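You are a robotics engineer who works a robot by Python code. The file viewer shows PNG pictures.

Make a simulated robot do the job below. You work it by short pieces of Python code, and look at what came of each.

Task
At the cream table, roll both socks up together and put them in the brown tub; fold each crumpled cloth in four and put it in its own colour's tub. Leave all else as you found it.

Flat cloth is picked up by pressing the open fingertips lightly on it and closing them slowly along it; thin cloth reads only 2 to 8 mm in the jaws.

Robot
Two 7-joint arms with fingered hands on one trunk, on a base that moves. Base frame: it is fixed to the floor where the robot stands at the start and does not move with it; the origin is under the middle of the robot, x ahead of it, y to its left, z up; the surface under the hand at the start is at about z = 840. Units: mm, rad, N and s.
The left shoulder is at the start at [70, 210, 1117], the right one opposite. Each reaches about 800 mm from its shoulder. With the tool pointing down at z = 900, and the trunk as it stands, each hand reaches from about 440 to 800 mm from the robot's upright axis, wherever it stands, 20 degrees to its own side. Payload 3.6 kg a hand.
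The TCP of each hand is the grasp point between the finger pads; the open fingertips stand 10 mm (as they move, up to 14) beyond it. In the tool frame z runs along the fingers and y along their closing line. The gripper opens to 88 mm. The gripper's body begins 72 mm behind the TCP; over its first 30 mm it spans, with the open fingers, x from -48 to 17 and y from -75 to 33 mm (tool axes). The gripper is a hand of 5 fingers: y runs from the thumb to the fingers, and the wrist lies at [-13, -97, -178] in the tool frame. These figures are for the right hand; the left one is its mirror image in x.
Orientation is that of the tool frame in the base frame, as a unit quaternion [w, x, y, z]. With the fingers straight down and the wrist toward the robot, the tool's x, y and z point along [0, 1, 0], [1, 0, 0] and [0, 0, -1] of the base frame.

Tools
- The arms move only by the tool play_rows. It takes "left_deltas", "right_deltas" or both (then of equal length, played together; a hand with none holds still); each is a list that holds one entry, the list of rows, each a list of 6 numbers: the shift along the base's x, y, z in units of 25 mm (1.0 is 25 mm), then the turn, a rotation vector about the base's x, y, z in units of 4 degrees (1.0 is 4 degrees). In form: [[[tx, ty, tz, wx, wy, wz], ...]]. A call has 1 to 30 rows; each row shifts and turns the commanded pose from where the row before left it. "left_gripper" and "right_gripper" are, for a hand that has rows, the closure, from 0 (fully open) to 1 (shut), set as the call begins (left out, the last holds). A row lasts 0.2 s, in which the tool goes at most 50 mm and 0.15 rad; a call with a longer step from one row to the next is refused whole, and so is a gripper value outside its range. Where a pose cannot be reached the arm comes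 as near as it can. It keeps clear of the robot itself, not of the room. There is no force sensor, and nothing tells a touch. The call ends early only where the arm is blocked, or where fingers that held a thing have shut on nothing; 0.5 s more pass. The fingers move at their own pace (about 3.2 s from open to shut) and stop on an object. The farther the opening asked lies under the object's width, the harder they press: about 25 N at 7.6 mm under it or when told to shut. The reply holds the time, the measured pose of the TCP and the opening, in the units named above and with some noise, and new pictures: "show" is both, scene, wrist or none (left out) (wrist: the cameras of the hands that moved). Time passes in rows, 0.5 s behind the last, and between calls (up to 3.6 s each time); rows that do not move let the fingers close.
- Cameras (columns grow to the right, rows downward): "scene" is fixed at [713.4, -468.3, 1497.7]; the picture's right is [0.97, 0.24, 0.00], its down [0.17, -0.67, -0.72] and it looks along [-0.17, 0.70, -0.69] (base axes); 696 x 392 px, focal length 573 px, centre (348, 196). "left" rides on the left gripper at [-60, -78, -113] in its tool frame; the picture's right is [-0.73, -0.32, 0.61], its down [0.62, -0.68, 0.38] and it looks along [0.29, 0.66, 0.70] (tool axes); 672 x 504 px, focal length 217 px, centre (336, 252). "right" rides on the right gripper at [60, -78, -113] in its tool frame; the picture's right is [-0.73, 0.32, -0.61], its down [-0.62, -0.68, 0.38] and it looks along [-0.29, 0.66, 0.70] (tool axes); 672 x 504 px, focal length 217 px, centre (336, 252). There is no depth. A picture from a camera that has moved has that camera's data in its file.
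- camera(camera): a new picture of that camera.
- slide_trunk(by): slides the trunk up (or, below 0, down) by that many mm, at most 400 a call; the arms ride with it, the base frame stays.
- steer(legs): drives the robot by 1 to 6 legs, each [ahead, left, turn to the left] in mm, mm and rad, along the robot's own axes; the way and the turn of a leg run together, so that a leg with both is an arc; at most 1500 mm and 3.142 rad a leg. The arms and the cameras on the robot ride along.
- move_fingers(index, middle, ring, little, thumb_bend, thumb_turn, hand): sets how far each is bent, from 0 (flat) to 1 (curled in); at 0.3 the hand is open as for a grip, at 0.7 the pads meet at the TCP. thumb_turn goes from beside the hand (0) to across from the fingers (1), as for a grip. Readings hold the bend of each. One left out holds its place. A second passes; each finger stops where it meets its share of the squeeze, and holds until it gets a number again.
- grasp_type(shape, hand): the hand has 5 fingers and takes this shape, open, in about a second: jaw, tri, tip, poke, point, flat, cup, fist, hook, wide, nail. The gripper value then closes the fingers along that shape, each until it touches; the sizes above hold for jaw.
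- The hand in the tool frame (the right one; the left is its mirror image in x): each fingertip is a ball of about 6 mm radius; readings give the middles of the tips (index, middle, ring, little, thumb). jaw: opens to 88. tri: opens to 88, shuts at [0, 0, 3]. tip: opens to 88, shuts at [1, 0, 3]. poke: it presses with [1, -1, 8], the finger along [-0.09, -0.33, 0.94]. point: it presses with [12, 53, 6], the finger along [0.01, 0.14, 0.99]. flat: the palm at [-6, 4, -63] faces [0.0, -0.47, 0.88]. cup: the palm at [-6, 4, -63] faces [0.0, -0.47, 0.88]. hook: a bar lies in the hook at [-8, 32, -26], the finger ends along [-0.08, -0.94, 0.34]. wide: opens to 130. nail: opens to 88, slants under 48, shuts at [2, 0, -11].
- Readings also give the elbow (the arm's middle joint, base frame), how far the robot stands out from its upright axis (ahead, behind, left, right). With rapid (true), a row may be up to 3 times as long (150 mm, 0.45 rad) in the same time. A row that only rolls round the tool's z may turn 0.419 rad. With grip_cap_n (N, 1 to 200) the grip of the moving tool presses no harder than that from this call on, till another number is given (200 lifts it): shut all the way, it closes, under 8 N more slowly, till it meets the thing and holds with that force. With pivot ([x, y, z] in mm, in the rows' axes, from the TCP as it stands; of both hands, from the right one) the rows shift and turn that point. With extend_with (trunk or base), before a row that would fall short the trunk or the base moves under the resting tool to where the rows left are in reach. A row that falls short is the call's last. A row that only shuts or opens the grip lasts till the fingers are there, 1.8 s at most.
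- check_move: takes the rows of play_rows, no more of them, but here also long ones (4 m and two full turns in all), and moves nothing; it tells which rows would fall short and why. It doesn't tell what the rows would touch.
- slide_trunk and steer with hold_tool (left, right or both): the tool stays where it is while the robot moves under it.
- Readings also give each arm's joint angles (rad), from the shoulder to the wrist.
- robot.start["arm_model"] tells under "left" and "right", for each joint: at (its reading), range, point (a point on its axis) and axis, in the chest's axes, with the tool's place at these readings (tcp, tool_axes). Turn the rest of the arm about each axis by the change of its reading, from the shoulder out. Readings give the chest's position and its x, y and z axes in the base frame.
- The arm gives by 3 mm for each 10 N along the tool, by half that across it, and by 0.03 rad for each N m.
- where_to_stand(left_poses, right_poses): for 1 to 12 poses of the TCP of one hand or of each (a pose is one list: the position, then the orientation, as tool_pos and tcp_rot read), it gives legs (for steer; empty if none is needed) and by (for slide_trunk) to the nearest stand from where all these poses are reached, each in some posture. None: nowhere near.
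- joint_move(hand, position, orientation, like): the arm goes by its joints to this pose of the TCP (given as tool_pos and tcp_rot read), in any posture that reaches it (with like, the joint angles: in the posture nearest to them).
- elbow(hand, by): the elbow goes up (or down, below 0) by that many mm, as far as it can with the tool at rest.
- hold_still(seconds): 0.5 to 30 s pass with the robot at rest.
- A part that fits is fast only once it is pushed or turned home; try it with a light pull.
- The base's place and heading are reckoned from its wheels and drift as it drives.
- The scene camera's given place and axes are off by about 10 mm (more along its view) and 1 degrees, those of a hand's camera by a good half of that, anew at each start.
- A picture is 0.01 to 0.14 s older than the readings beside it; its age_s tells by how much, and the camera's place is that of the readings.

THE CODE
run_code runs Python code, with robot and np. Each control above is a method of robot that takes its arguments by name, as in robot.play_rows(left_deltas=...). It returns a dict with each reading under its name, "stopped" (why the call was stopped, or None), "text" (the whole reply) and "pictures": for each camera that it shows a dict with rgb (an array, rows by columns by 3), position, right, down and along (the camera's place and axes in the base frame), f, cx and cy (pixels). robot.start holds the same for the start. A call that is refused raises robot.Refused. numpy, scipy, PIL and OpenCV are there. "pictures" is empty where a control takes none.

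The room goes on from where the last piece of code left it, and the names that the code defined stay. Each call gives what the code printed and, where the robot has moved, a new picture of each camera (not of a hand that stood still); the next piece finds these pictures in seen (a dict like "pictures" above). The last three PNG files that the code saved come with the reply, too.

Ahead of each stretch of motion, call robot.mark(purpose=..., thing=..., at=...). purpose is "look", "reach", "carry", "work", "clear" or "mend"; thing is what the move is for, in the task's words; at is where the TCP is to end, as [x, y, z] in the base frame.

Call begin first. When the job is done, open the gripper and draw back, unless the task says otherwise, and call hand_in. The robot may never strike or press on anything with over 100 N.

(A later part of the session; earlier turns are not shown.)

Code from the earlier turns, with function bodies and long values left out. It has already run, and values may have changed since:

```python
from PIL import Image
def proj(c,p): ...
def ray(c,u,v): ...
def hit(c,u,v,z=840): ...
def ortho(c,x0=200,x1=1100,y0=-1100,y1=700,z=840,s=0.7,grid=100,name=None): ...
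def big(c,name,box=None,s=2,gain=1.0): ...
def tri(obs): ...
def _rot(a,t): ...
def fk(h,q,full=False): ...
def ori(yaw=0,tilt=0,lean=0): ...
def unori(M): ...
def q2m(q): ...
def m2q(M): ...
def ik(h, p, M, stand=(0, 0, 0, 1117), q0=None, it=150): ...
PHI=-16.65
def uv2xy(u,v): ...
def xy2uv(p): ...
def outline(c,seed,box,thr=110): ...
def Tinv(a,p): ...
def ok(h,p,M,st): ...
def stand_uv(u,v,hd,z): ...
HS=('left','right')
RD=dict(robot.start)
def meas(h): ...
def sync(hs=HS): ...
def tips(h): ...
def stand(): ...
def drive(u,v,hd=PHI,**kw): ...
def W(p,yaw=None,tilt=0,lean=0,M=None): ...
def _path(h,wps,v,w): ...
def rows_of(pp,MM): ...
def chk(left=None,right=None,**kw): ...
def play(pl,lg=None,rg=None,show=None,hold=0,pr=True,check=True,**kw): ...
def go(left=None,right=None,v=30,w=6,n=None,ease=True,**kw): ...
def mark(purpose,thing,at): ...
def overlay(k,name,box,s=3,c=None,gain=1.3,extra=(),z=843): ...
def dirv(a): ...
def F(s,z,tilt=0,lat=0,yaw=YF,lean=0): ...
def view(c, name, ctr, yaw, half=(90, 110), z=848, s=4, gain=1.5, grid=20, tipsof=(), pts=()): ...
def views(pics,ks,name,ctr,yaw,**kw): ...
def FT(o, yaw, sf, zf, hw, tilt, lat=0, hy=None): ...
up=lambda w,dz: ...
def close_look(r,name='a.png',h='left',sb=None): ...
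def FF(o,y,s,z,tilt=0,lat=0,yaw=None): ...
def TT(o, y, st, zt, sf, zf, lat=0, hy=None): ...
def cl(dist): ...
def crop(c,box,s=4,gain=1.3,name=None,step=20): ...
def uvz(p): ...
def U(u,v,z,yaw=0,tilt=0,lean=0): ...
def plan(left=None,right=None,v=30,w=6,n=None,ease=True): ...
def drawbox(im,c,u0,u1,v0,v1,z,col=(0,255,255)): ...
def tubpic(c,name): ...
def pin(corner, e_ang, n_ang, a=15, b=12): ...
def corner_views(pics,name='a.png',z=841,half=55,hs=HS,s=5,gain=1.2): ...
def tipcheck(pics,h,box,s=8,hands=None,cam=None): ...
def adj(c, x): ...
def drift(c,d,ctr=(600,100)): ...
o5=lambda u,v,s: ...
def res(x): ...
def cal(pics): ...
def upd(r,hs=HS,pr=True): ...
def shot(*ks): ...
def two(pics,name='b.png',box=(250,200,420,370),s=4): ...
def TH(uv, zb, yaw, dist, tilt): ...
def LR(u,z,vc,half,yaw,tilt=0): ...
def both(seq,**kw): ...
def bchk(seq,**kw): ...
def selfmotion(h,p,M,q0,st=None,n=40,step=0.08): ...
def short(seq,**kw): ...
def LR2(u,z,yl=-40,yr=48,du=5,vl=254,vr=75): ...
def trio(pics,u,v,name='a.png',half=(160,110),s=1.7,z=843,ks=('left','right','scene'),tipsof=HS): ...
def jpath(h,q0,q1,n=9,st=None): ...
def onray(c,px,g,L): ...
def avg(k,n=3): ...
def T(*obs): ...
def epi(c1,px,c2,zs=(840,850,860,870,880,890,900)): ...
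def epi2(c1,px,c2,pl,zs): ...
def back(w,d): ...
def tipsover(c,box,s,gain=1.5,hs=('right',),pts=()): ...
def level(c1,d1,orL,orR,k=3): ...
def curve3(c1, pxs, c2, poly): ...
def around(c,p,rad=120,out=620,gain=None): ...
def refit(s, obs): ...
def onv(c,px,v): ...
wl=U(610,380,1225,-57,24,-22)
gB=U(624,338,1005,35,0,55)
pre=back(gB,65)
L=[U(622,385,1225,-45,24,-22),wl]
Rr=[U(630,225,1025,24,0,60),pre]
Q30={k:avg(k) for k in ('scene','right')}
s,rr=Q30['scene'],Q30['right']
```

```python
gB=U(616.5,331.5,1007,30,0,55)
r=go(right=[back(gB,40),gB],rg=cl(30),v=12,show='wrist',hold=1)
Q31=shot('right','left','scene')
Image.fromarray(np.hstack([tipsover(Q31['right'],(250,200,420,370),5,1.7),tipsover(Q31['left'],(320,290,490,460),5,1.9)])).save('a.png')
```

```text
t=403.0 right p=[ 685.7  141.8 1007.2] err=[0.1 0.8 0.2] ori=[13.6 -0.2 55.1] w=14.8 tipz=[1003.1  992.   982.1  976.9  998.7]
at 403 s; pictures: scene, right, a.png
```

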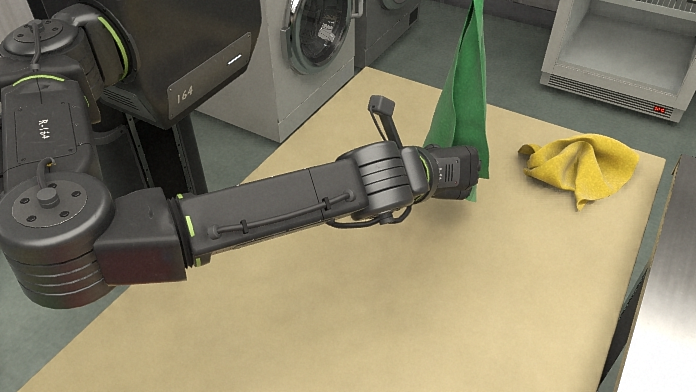

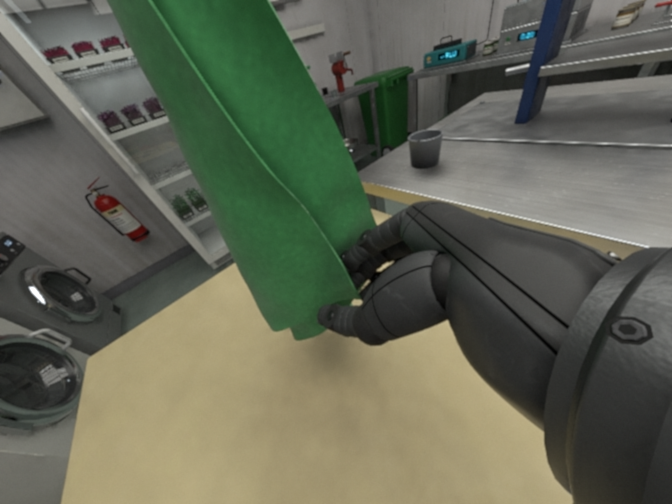

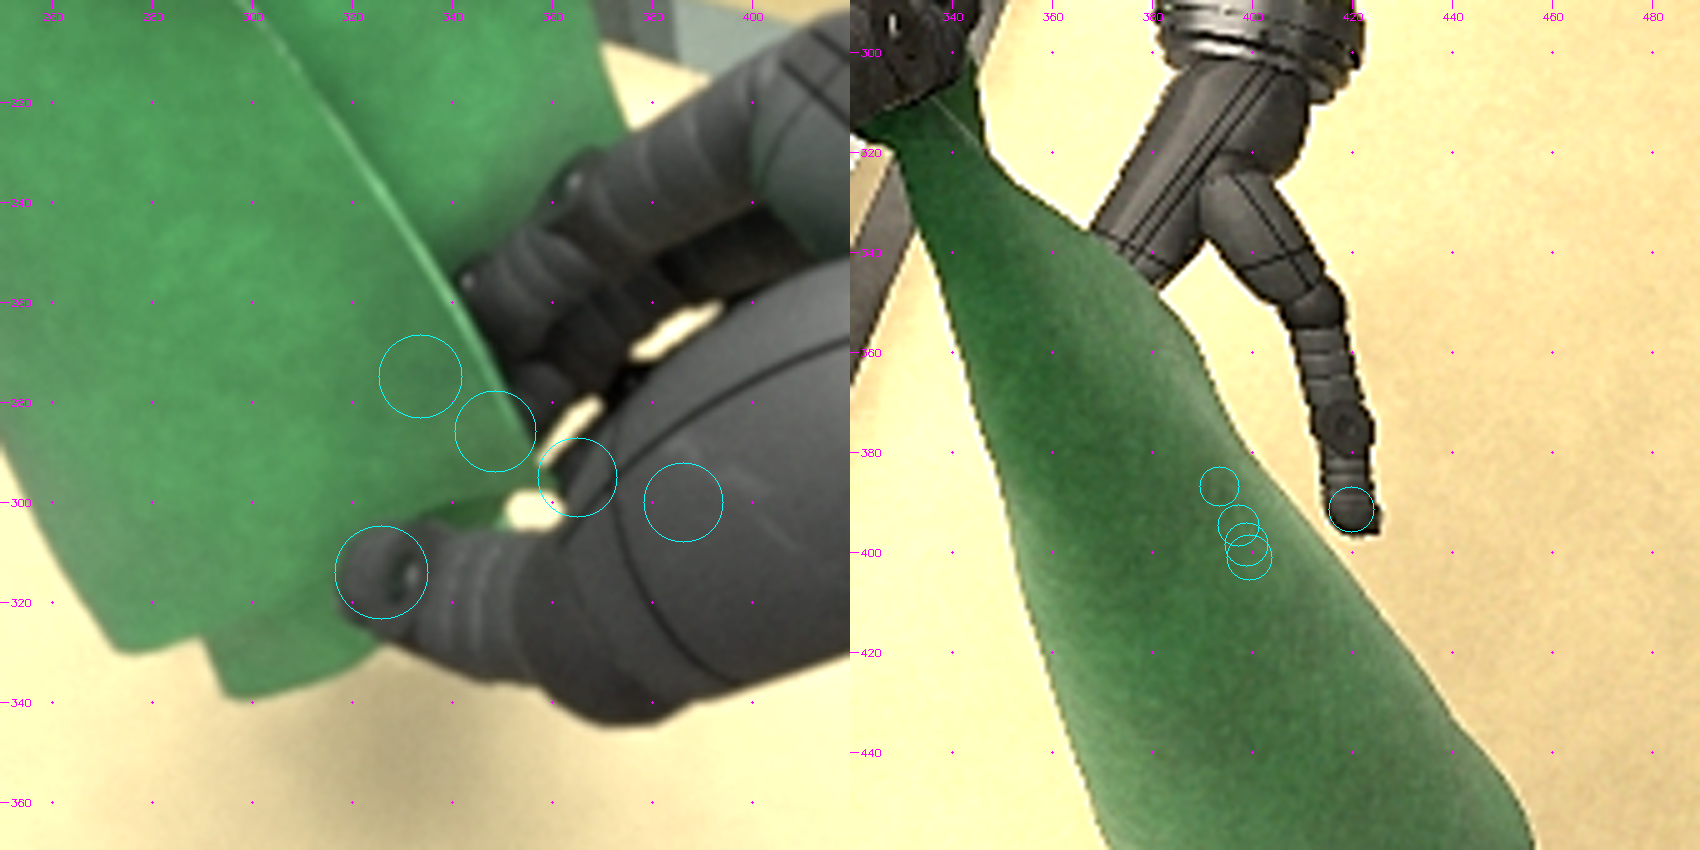

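```python
gB=U(615.5,333,1010,30,0,55)
r=go(right=[gB],n=1,hold=4,rg=1,show='wrist',grip_cap_n=25)
print(RD['right_fingertips'],np.linalg.norm(meas('left')[0]-meas('right')[0]))
Q32=shot('right','left','scene')
Image.fromarray(np.hstack([crop(Q32['right'],(250,200,420,370),5,1.7),crop(Q32['left'],(320,290,490,460),5,1.9)])).save('b.png')
```

```text
t=404.7 right p=[ 685.6  142.8 1009.7] err=[ 0.5  0.1 -0.3] ori=[13.6 -0.2 55.1] w=0.0 tipz=[1006.4  993.5  984.9  980.7 1000.6]
[[5.5, 2.1, 3.2], [-9.4, 2.9, 4.3], [-23.4, -1.3, -0.6], [-34.9, 1.0, -9.8], [-1.2, -4.3, 3.8]] 220.5479312983914
at 405 s; pictures: scene, right, b.png
```

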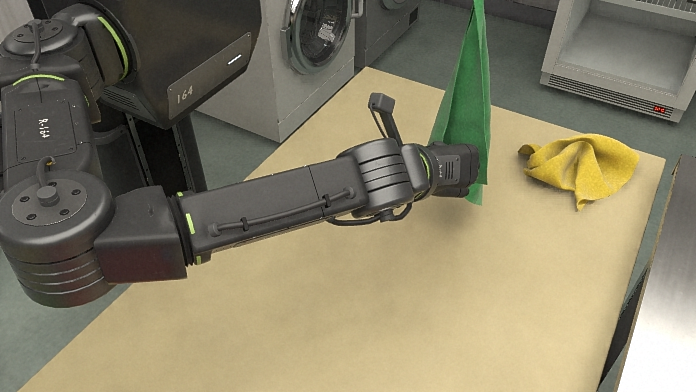

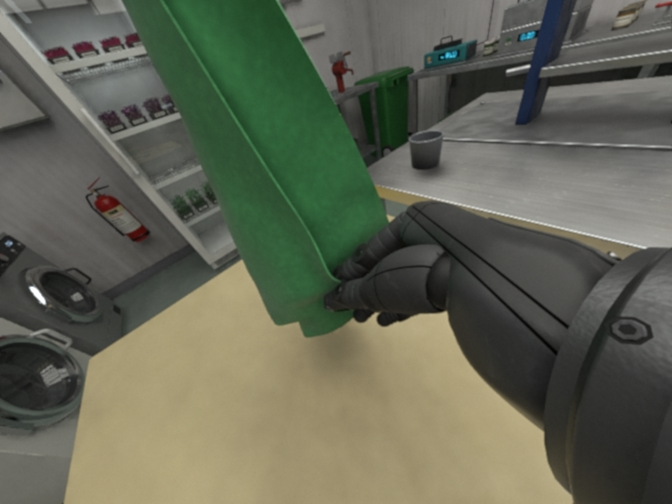

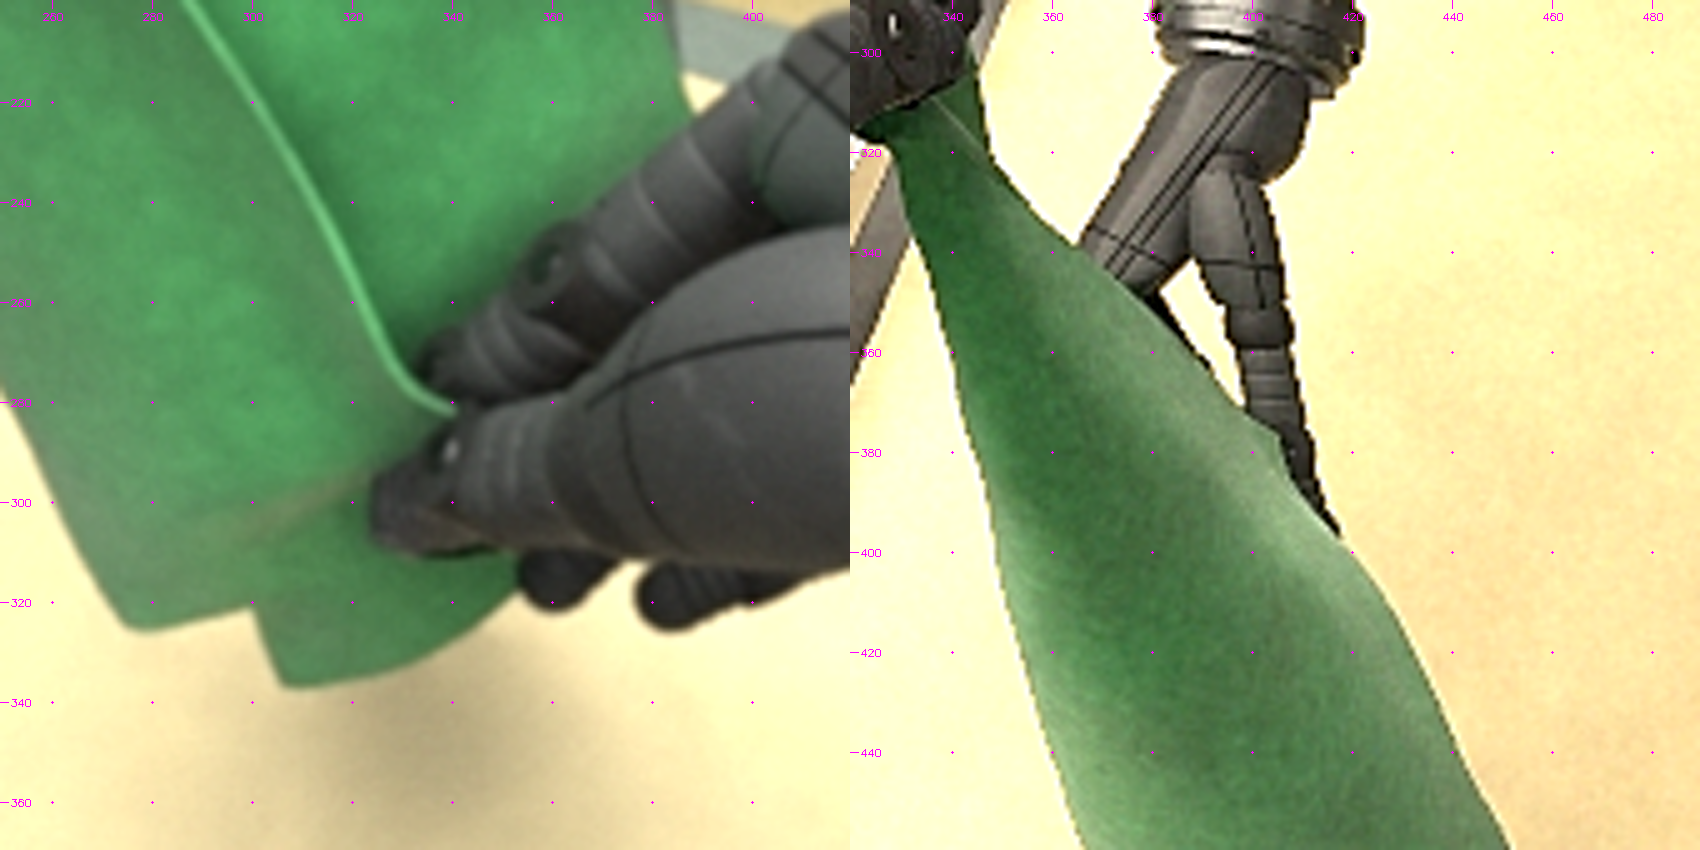

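```python
print(RD['time'],[uvz(meas(h)[0]) for h in HS],RD['left_width'],RD['right_width'])
seq=level((608,330,1135),218,(-10,15,-12),(8,15,0))
print([(uvz(a[0]),uvz(b[0])) for a,b in seq])
print(short(seq))
mark('work','green cloth',seq[-1][1][0])
r=both(seq,show='both',hold=2)
print(RD['left_joint angles'],RD['right_joint angles'],RD['left_fingertips'],RD['right_fingertips'])
```

```text
404.7 [array([ 610.,  381., 1225.]), array([ 616.,  333., 1010.])] 0.0 0.0
[(array([ 609.,  411., 1210.]), array([ 613.,  284., 1037.])), (array([ 608.,  437., 1172.]), array([ 611.,  241., 1086.])), (array([ 608.,  439., 1135.]), array([ 608.,  221., 1135.]))]
(13, ['every row is in reach'])
t=412.2 left p=[ 708.2  246.9 1134.7] err=[-0.1  0.5 -0.3] ori=[-26.7  14.9 -12. ] w=0.0 tipz=[1127.8 1123.8 1123.2 1130.2 1129. ]
t=412.2 right p=[ 646.    38.1 1135.7] err=[0.2 0.6 0.7] ori=[-8.5 15.1  0.1] w=0.0 tipz=[1126.3 1126.7 1129.9 1139.4 1126.5]
[2.499, 0.869, -2.112, 2.1, 1.438, -0.824, 1.222] [2.566, 0.686, -2.135, 2.101, 1.374, -0.998, 1.363] [[-5.3, 6.0, 3.7], [8.9, -4.7, 2.0], [22.7, -1.5, 0.6], [36.4, -1.0, -9.6], [-1.6, 0.6, 0.2]] [[5.7, 4.4, 4.7], [-9.6, -1.2, 2.8], [-23.4, -1.3, -0.6], [-34.9, 1.0, -9.8], [1.1, -1.1, 3.0]]
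at 412 s; pictures: scene, right, left
```

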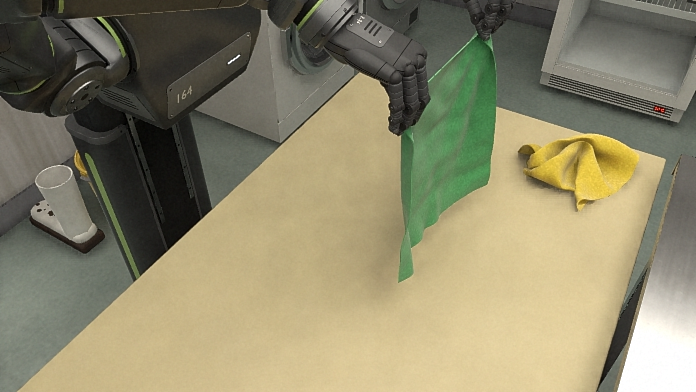

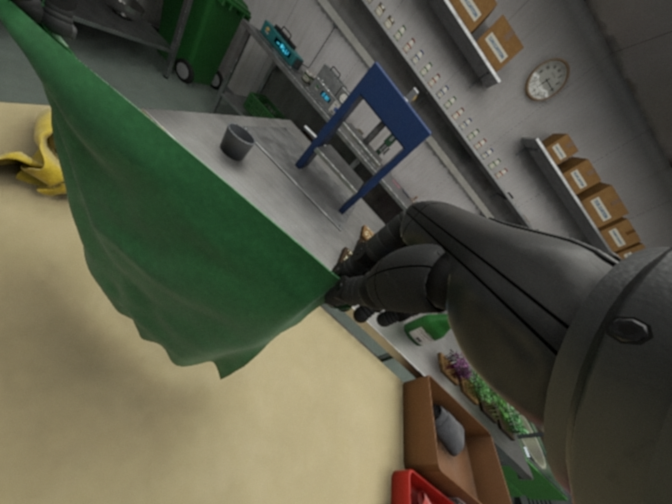

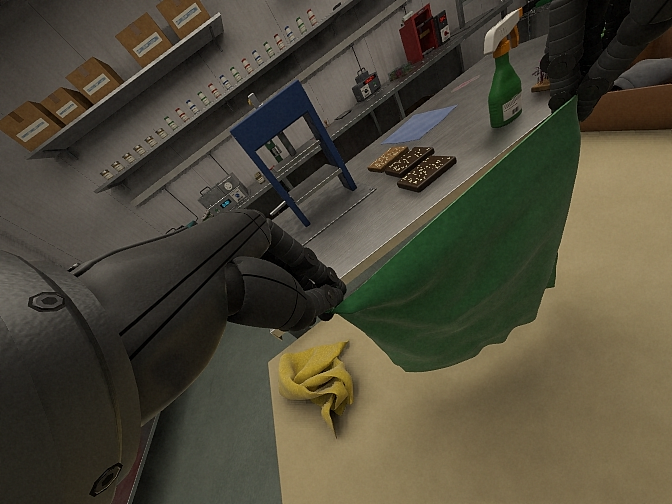

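```python
Q33=shot('left','right','scene')
Image.fromarray(np.hstack([crop(Q33['left'],(320,80,600,400),s=2.6,gain=2,step=20),crop(Q33['right'],(0,0,352,400),s=2.08,gain=1.6,step=20)])).save('a.png')
crop(Q33['scene'],(370,10,520,300),s=4,gain=1.3,name='b.png',step=20);
```

```text
at 414 s; pictures: a.png, b.png
```

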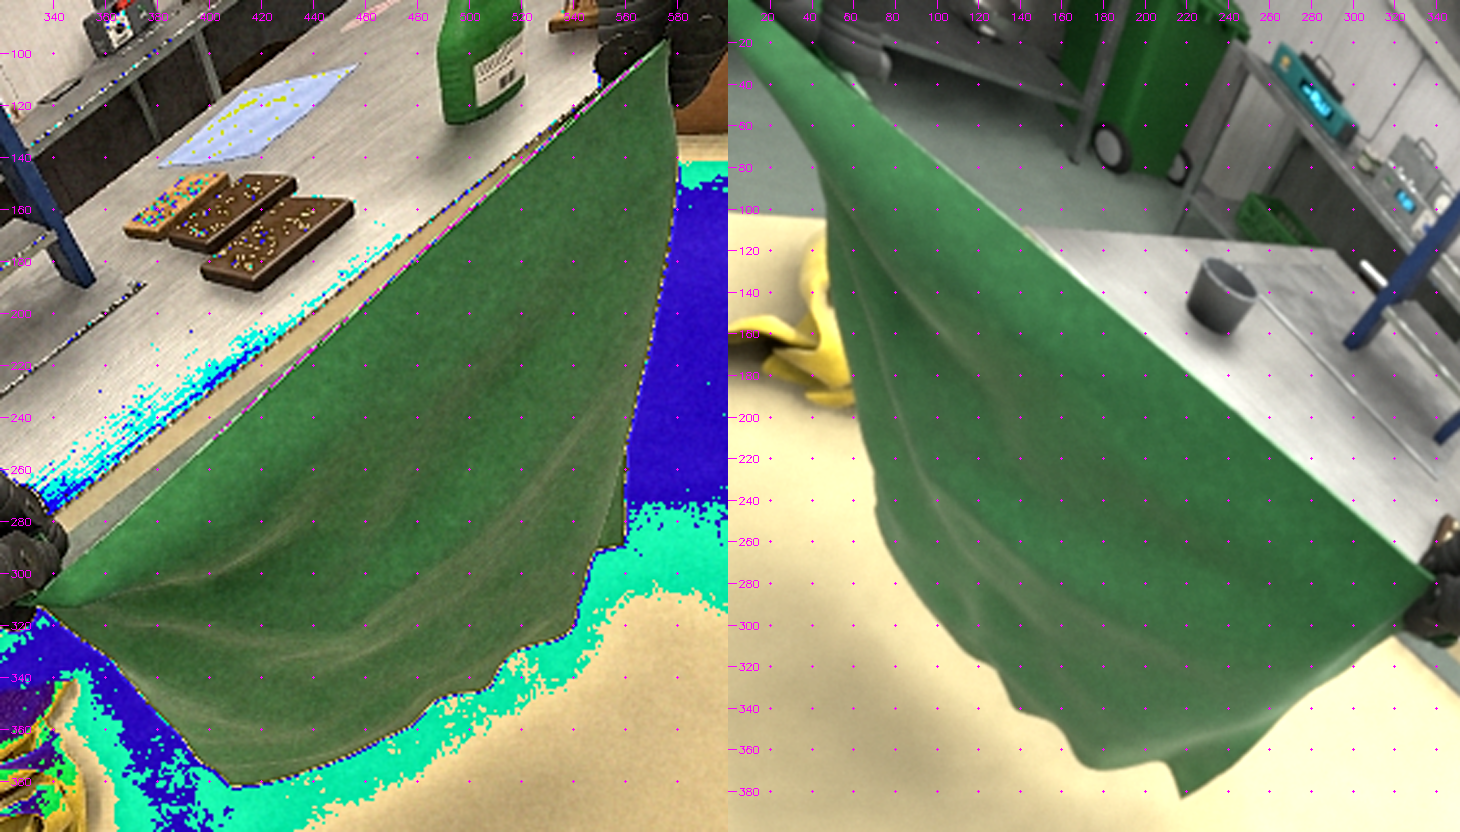

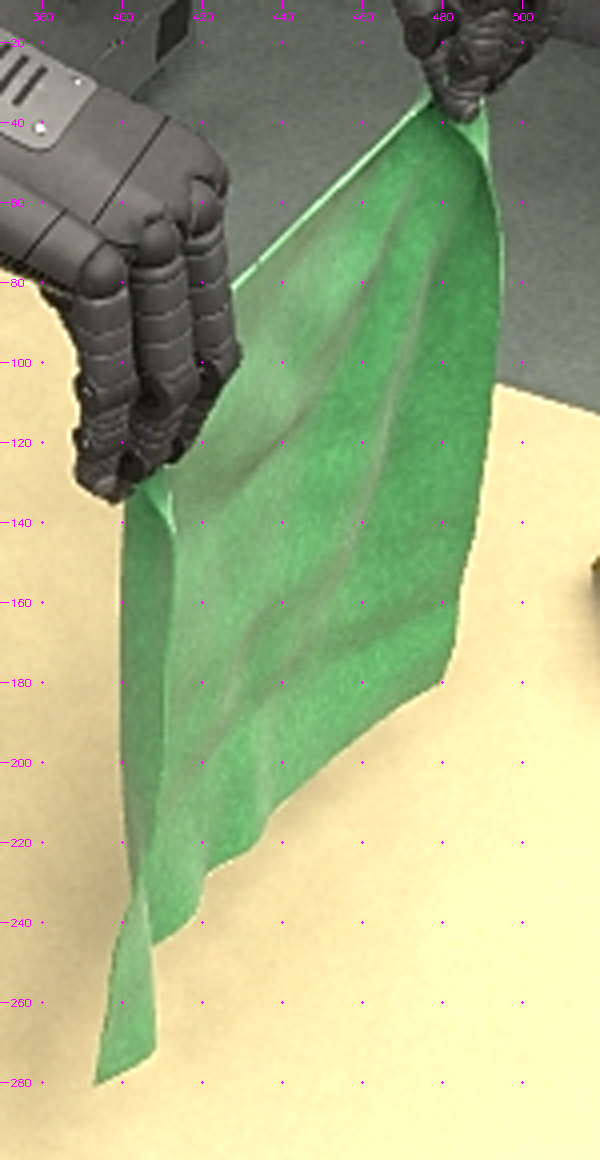

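```python
l,rr,s=[Q33[k] for k in ('left','right','scene')]
D_=T((l,408,382),(rr,72,245),(s,481,180));C_=T((l,561,289),(rr,217,383),(s,393,280));print(np.linalg.norm(D_-C_))
def LRg(u,z,vc,half,tilt,ln=-12): return U(u,vc+half,z,-10,tilt,ln),U(u,vc-half,z,8,tilt,0)
vc=325;hf=108.5
seq=[LRg(585,1100,328,hf,14),LRg(625,1062,vc,hf,14),LRg(722,1003,vc,hf,16),LRg(820,945,vc,hf,18)]
back_=[LRg(772,936,vc,hf,16),LRg(722,920,vc,hf,14),LRg(685,900,vc,hf,12),LRg(655,862,vc,hf,12)]
print(short(seq+back_))
```

```text
[643. 448. 882.] [[-0.6, -1.2], [-1.6, -2.0], [-1.6, 1.3]]
[618. 203. 883.] [[-1.4, -0.5], [-0.5, 1.0], [-0.2, -0.1]]
245.97810254501098
(19, ['every row is in reach'])
at 414 s; pictures: scene
```

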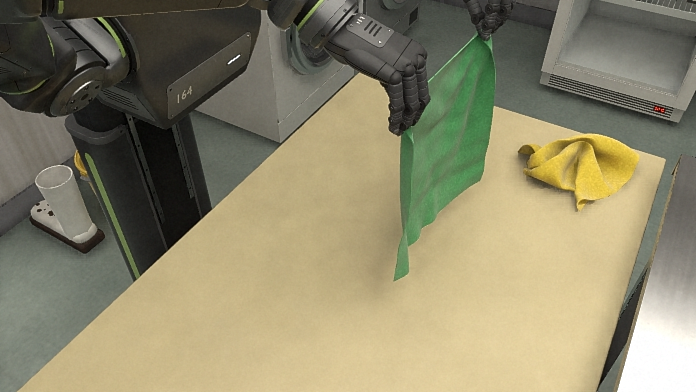

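```python
seq=[LRg(578,1102,328,hf,14),LRg(618,1064,vc,hf,14),LRg(720,1003,vc,hf,16),LRg(820,945,vc,hf,18)]
mark('work','green cloth',back_[-1][1][0])
r=both(seq,show='scene',v=26)
Q34=r['pictures'];a=view(Q34['scene'],None,uv2xy(700,325),PHI,half=(180,130),z=841,s=2,gain=1.1)
Image.fromarray(a).save('a.png')
```

```text
t=417.6 left p=[909.9 181.2 944.8] err=[ 0.1  0.8 -0.2] ori=[-26.8  17.8 -12. ] w=0.0 tipz=[937.  933.9 933.3 940.3 939.1]
t=417.6 right p=[847.5 -26.9 945. ] err=[-0.2  0.6  0. ] ori=[-8.8 17.6 -0.1] w=0.0 tipz=[935.8 936.  939.2 948.7 935.8]
at 418 s; pictures: scene, right, left, a.png
```

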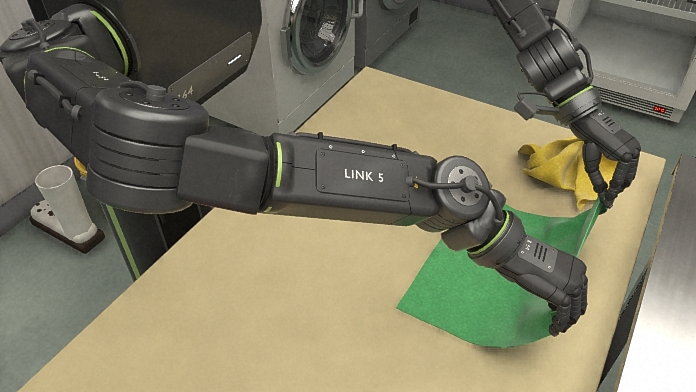

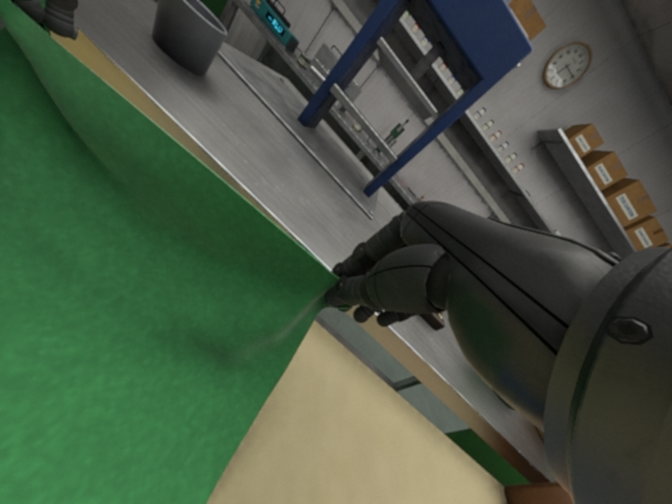

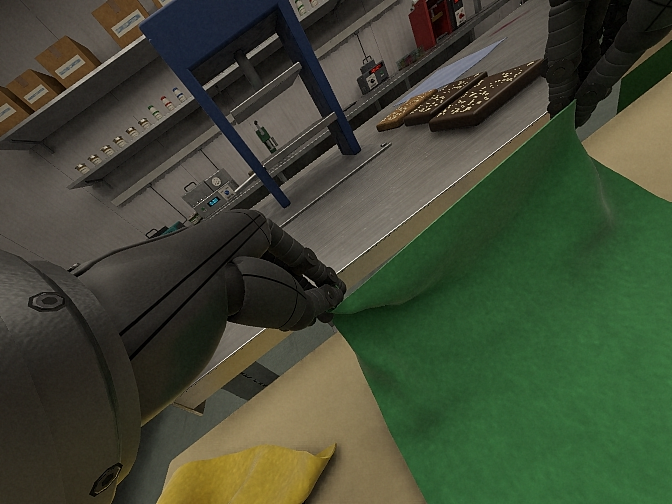

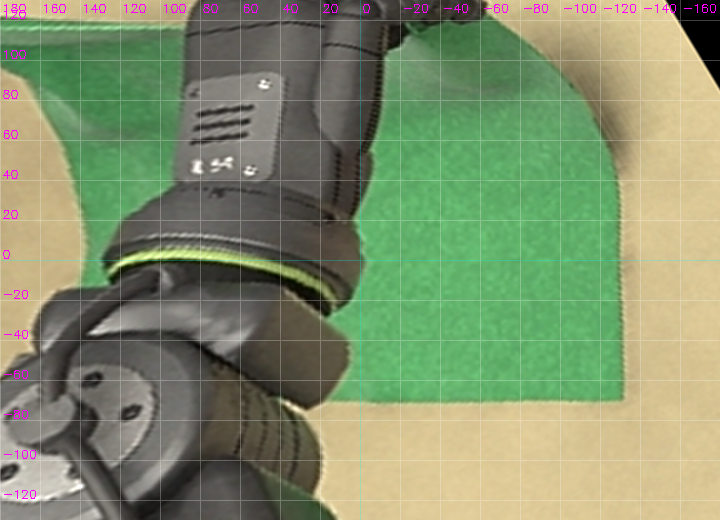

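```python
print(RD['time'],[uvz(meas(h)[0]) for h in HS])
vc=326
seq=[LRg(772,936,vc,hf,16),LRg(722,920,vc,hf,14),LRg(682,896,vc,hf,12)]
r=both(seq,show='both',v=24)
print(RD['left_joint angles'],RD['right_joint angles'])
Q35=r['pictures'];trio(Q35,690,326,'a.png',half=(180,120),s=1.6,z=841)
two(Q35,'b.png',box=(250,220,440,440),s=3.5)
```

```text
417.6 [array([820., 434., 945.]), array([820., 217., 945.])]
t=419.8 left p=[777.6 221.3 896. ] err=[-0.3  0.4  0. ] ori=[-26.3  11.9 -12.1] w=0.0 tipz=[887.5 887.  884.4 891.5 890.3]
t=419.8 right p=[715.5  12.8 896. ] err=[-0.2 -0.2  0. ] ori=[-9.  12.2 -0. ] w=0.0 tipz=[886.3 887.  890.3 899.8 886.8]
[1.754, 0.778, -2.04, 1.892, 0.691, -0.667, 1.525] [1.871, 0.625, -2.166, 1.927, 0.658, -0.913, 1.66]
at 420 s; pictures: scene, right, left, a.png, b.png
```

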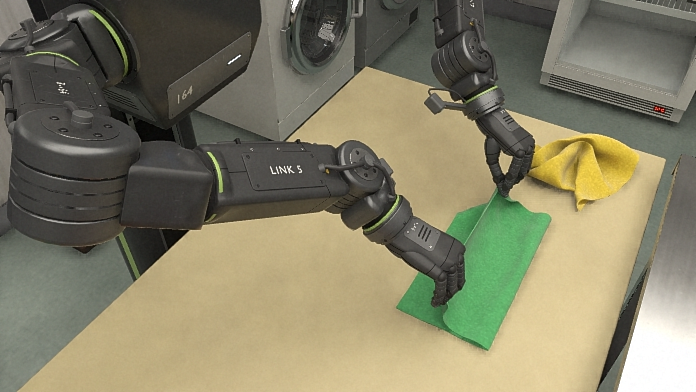

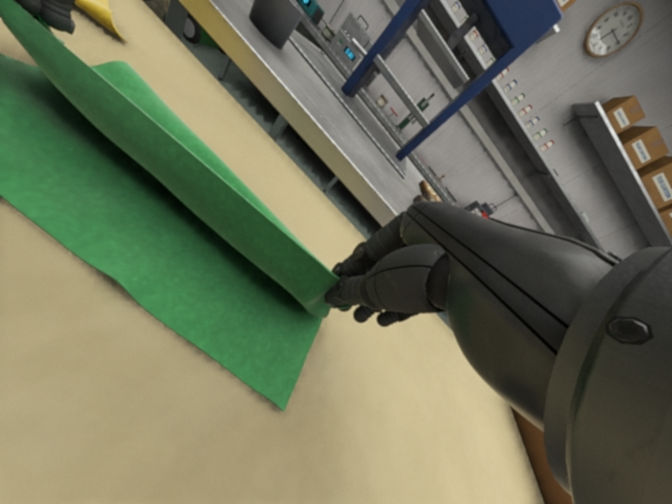

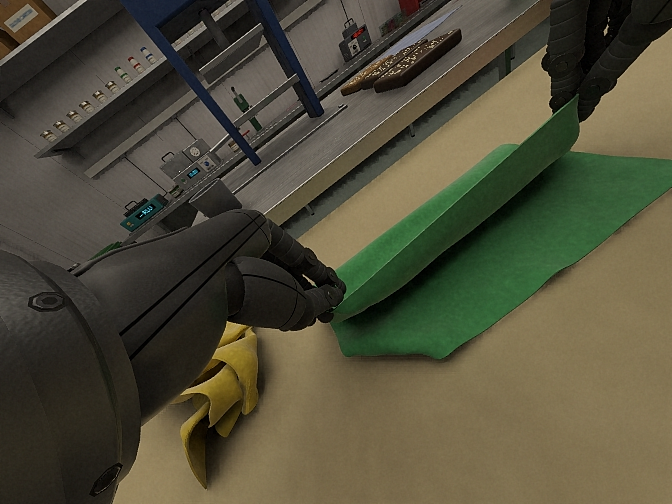

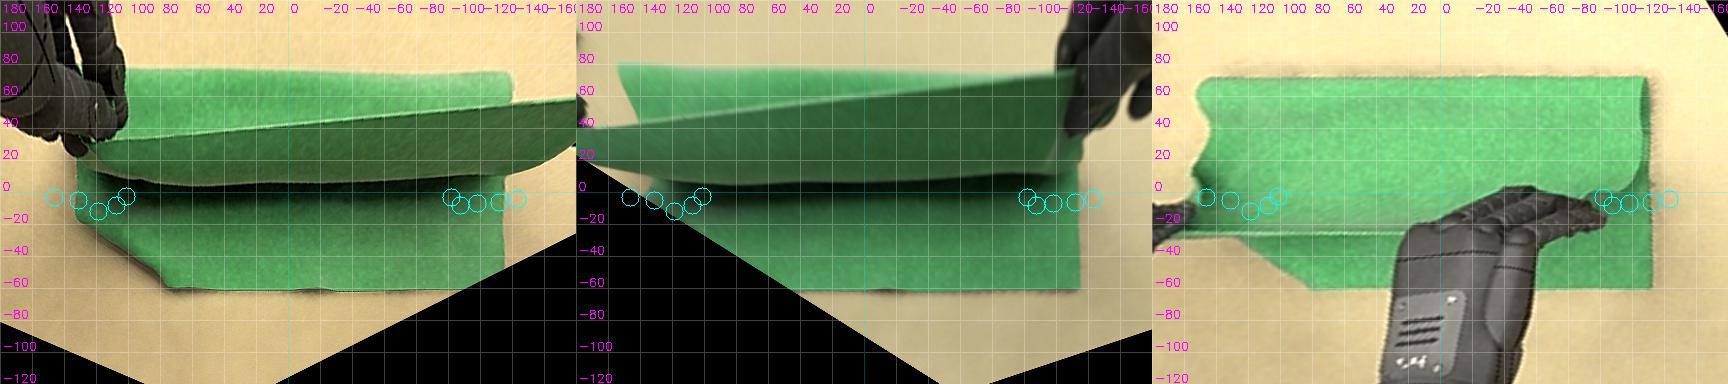

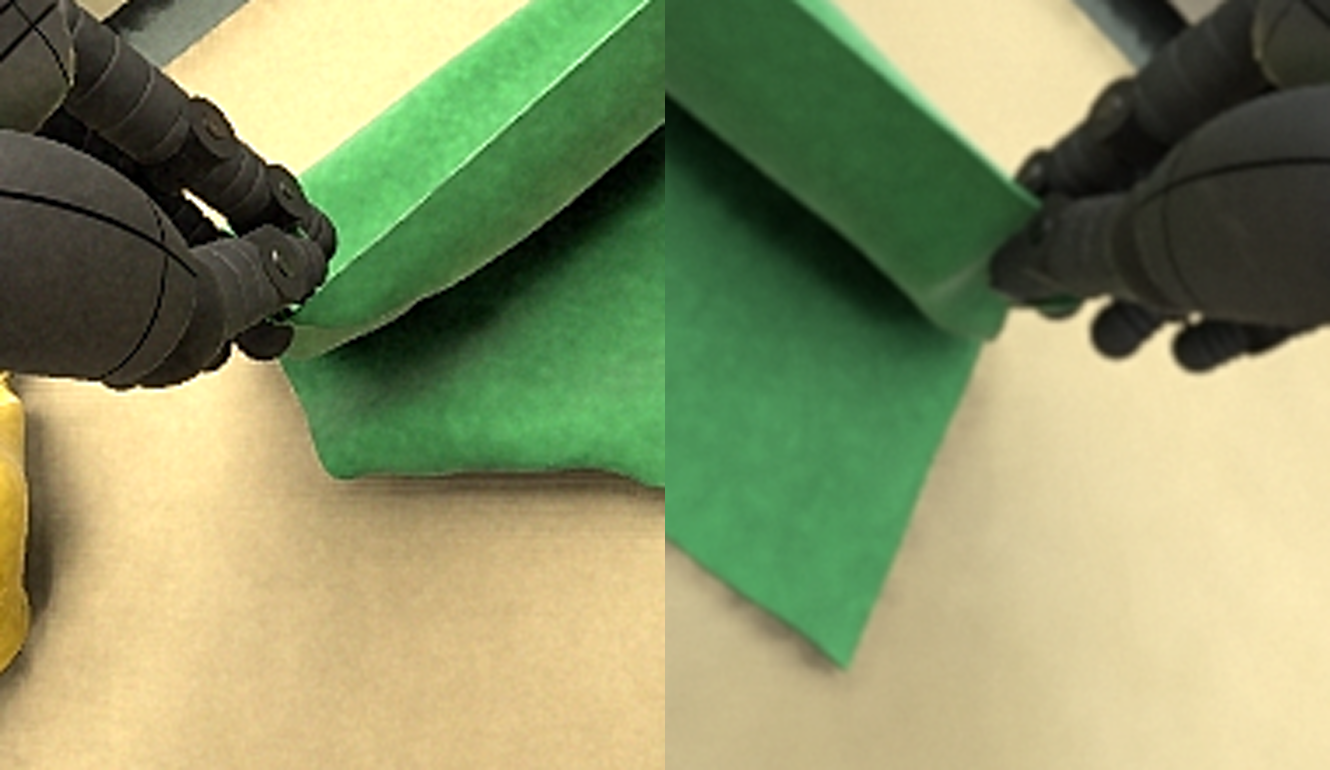

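```python
def LRh(u,z,vc,half,tilt,ln=-12,yl=0,yr=2): return U(u,vc+half,z,yl,tilt,ln),U(u,vc-half,z,yr,tilt,0)
seq=[LRh(672,985,vc,hf,14,yl=-6,yr=6),LRh(620,1085,vc,hf,15,yl=-3,yr=4),LRh(562,1122,vc,hf,16)]
lay=[LRh(580,1089,vc,hf,16),LRh(655,1078,vc,hf,15),LRh(730,1025,vc,hf,15),LRh(825,945,vc,hf,18)]
print(short(seq+lay))
mark('mend','green cloth',seq[-1][1][0])
r=both(seq,v=26,hold=1)
print(RD['left_joint angles'],RD['right_joint angles'],RD['left_fingertips'],RD['right_fingertips'])
```

```text
(22, ['every row is in reach'])
t=423.0 left p=[ 663.3  256.4 1121.1] err=[ 0.4  1.1 -0.9] ori=[-16.7  15.9 -11.7] w=0.0 tipz=[1113.1 1111.8 1109.7 1116.7 1115.4]
t=423.0 right p=[ 601.3   47.1 1121.8] err=[ 0.5 -0.3 -0.2] ori=[-14.8  15.8  -0.1] w=0.0 tipz=[1112.5 1112.8 1116.1 1125.6 1112.6]
[2.351, 0.922, -1.857, 2.321, 1.237, -1.169, 1.564] [2.529, 0.731, -2.014, 2.286, 1.306, -1.225, 1.581] [[-5.9, 6.2, 5.2], [9.0, -5.8, -0.1], [22.7, -1.5, 0.6], [36.4, -1.0, -9.6], [-1.6, 0.6, 0.2]] [[5.7, 4.4, 4.7], [-9.6, -1.2, 2.8], [-23.4, -1.3, -0.6], [-34.9, 1.0, -9.8], [1.1, -1.1, 3.0]]
at 423 s; pictures: scene, right, left
```

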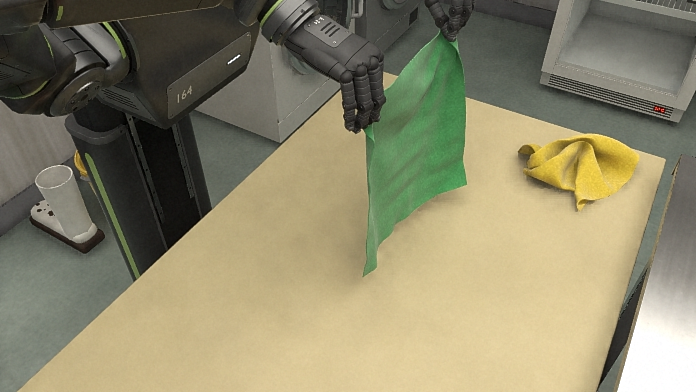

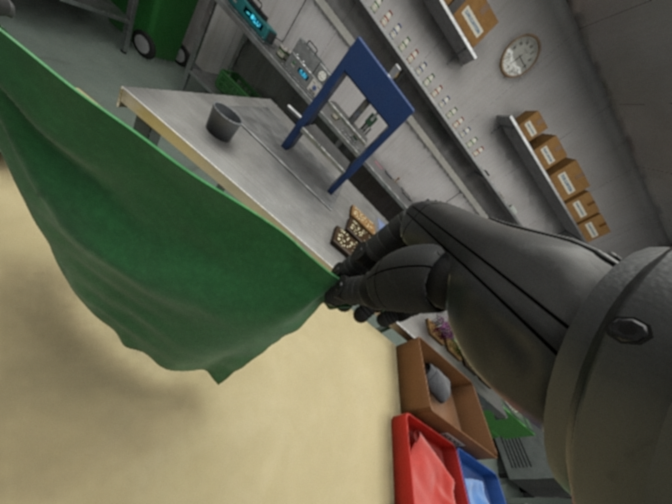

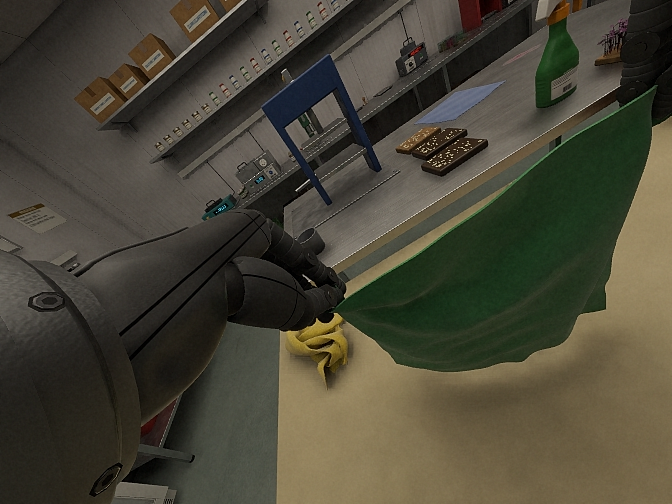

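```python
Q36=shot('left','right','scene')
Image.fromarray(np.hstack([crop(Q36['left'],(320,80,640,420),s=2.4,gain=1.9,step=20),crop(Q36['right'],(0,0,352,408),s=2.0,gain=1.6,step=20)])).save('a.png')
crop(Q36['scene'],(320,0,520,300),s=3.5,gain=1.3,name='b.png',step=20);
```

```text
at 425 s; pictures: a.png, b.png
```

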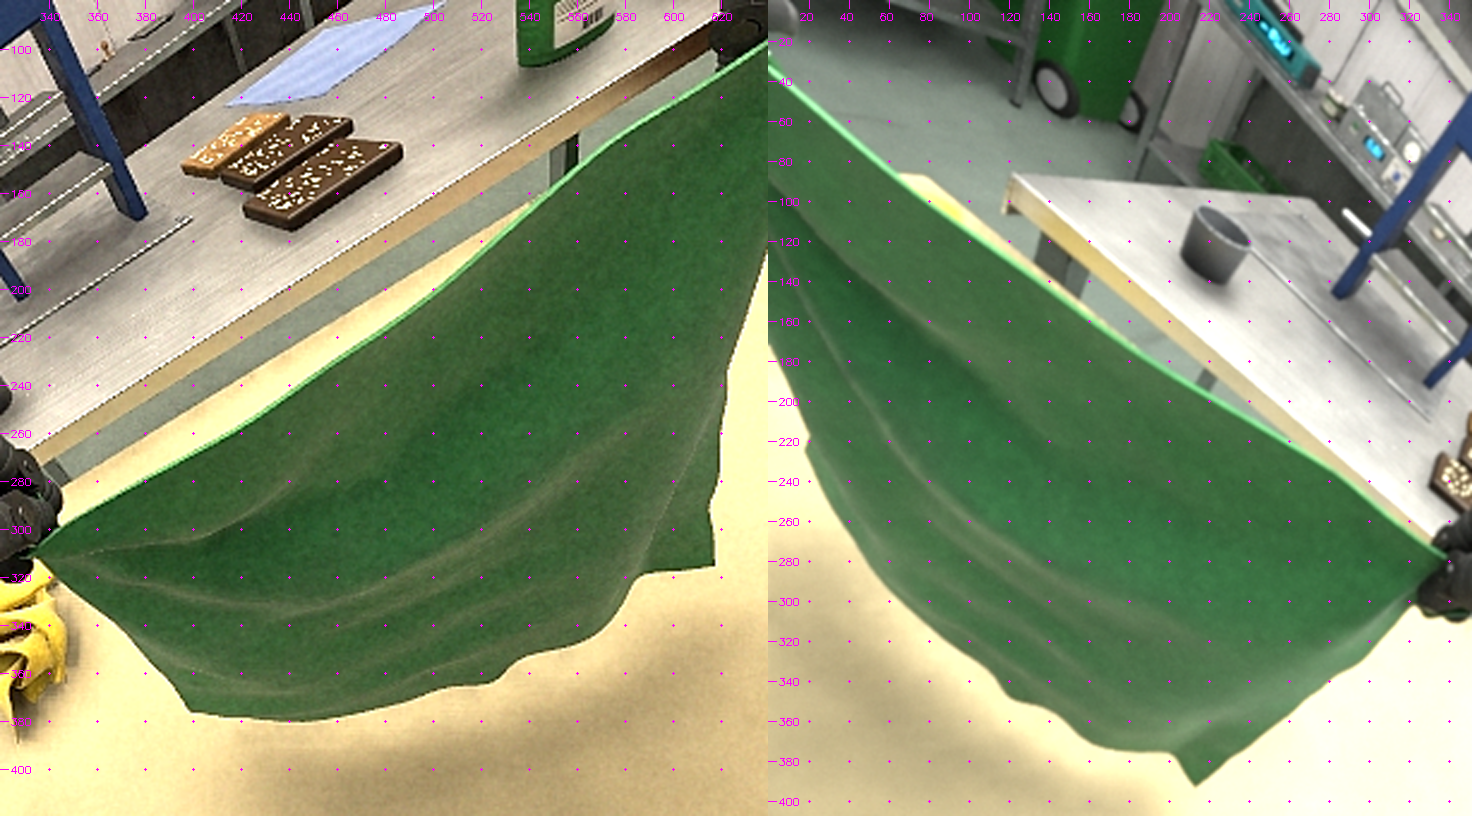

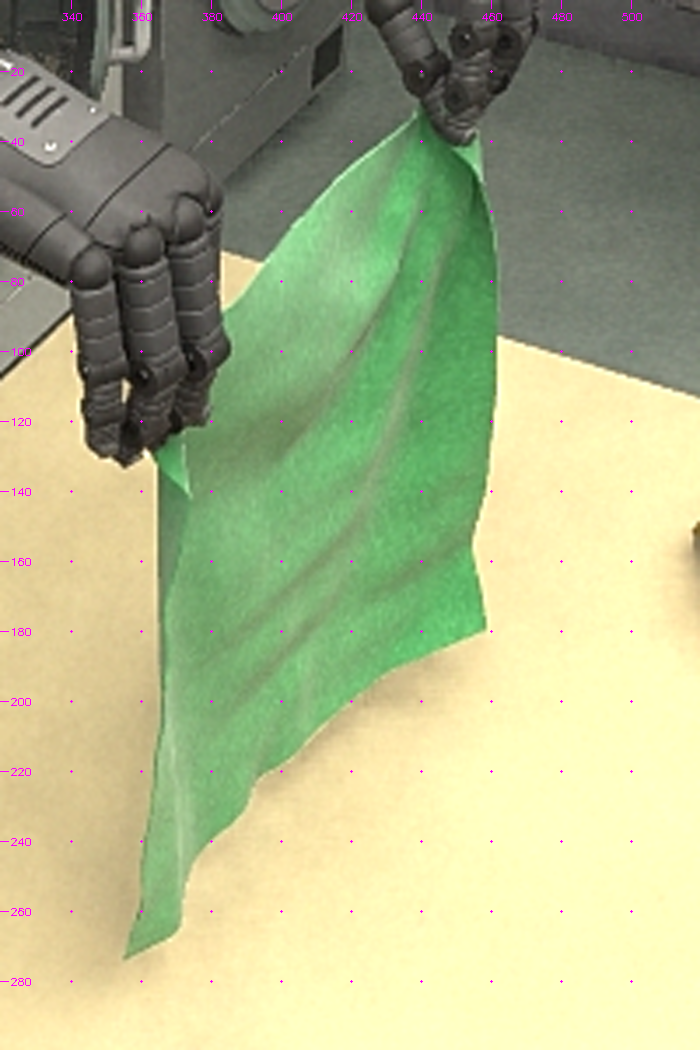

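```python
l,s=Q36['left'],Q36['scene'];T((l,398,376),(s,458.5,180))
vc=318
out=[LRh(690,1128,322,hf,14,yl=-4,yr=4),LRh(808,1118,vc,hf,14,yl=-8,yr=8)]
lay=[LRh(792,1092,vc,hf,13,yl=-8,yr=8),LRh(735,1070,vc,hf,11,yl=-8,yr=8),LRh(655,1014,vc,hf,9,yl=-8,yr=8),LRh(572,945,vc,hf,7,yl=-8,yr=8)]
fo=[LRh(620,936,vc,hf,4,yl=-8,yr=8),LRh(670,920,vc,hf,1,yl=-8,yr=8),LRh(708,896,vc,hf,-2,yl=-8,yr=8),LRh(732,862,vc,hf,-4,yl=-8,yr=8)]
print(short(out+lay+fo,v=40))
mark('work','green cloth',fo[-1][1][0])
r=both(out,v=30,pr=False)
r=both(lay,v=26,show='both')
print(RD['left_joint angles'],RD['right_joint angles'])
Q37=r['pictures'];trio(Q37,680,318,'a.png',half=(180,130),s=1.6,z=841)
```

```text
[610. 460. 862.] [[2.8, 1.7], [2.5, -1.1]]
(21, ['every row is in reach'])
t=430.9 left p=[669.7 244.8 945. ] err=[-0.5  0.1 -0. ] ori=[-24.5   7.  -11.9] w=0.0 tipz=[935.9 936.6 933.6 940.8 939.2]
t=430.9 right p=[608.2  36.2 945.2] err=[ 0.2 -0.6  0.2] ori=[-9.   7.   0.1] w=0.0 tipz=[935.1 936.3 939.6 949.  935.8]
[1.929, 0.909, -2.018, 2.314, 0.826, -0.96, 1.616] [2.112, 0.754, -2.187, 2.33, 0.853, -1.089, 1.698]
at 431 s; pictures: scene, right, left, a.png
```

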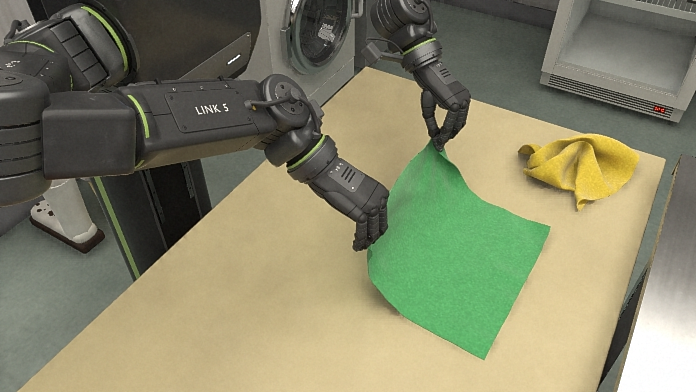

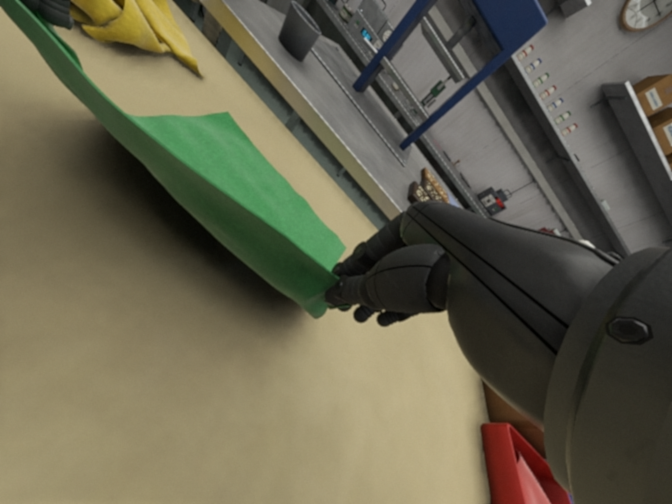

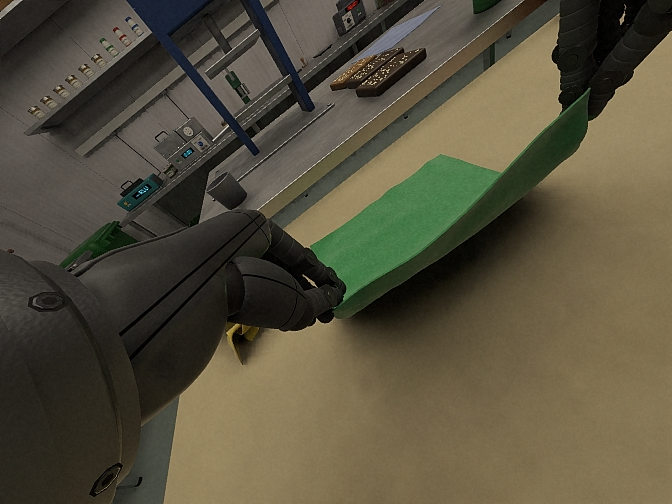

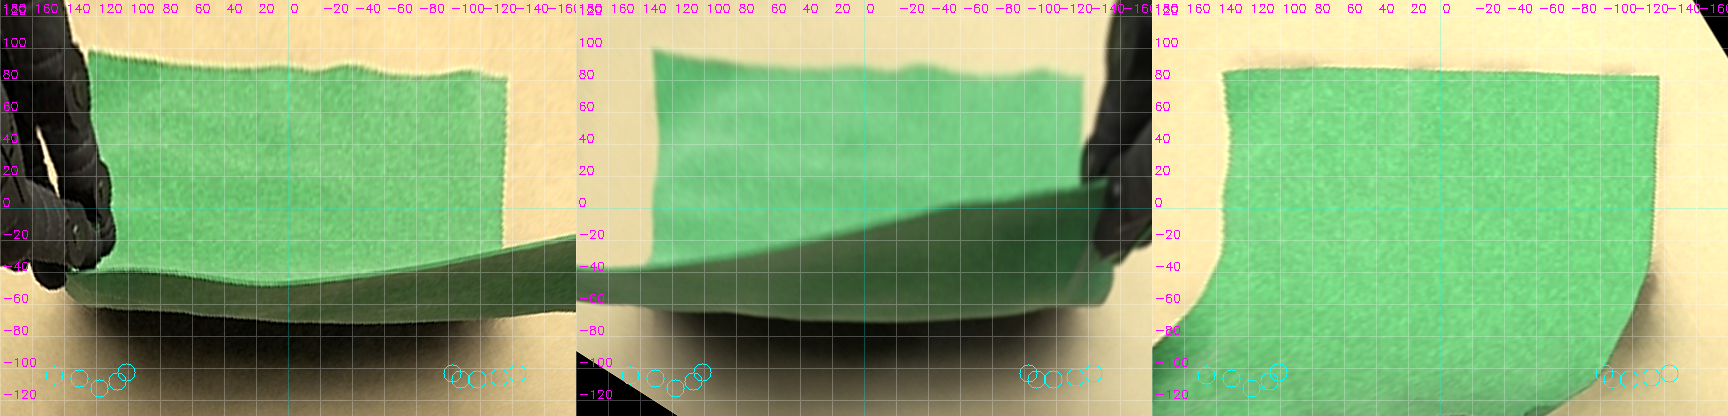

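```python
def LRs(uL,uR,zL,zR,tilt,half=hf): return U(uL,vc+half,zL,-8,tilt,-12),U(uR,vc-half,zR,8,tilt,0)
fo=[LRs(622,618,938,936,4),LRs(676,668,922,920,2),LRs(722,708,898,894,0),LRs(742,726,878,872,-2)]
r=both(fo,v=22,show='both')
print(RD['left_joint angles'],RD['right_joint angles'])
Q38=r['pictures'];trio(Q38,700,318,'a.png',half=(180,120),s=1.6,z=843)
two(Q38,'b.png',box=(250,200,440,420),s=3.5)
crop(Q38['scene'],(380,170,580,380),s=5,gain=1.3,name='c.png',step=20);
```

```text
t=437.4 left p=[833.1 196.1 877.7] err=[ 0.   0.1 -0.3] ori=[-24.7  -1.8 -11.9] w=0.0 tipz=[867.6 870.1 866.5 873.6 871.8]
t=437.4 right p=[755.7  -7.5 872.2] err=[ 0.1 -0.2  0.2] ori=[-8.9 -2.   0.1] w=0.0 tipz=[860.9 863.4 866.8 875.9 862.8]
[1.719, 0.538, -2.016, 1.417, 1.381, -0.654, 0.976] [1.813, 0.501, -2.138, 1.534, 1.201, -0.784, 1.162]
at 437 s; pictures: scene, right, left, a.png, b.png, c.png
```

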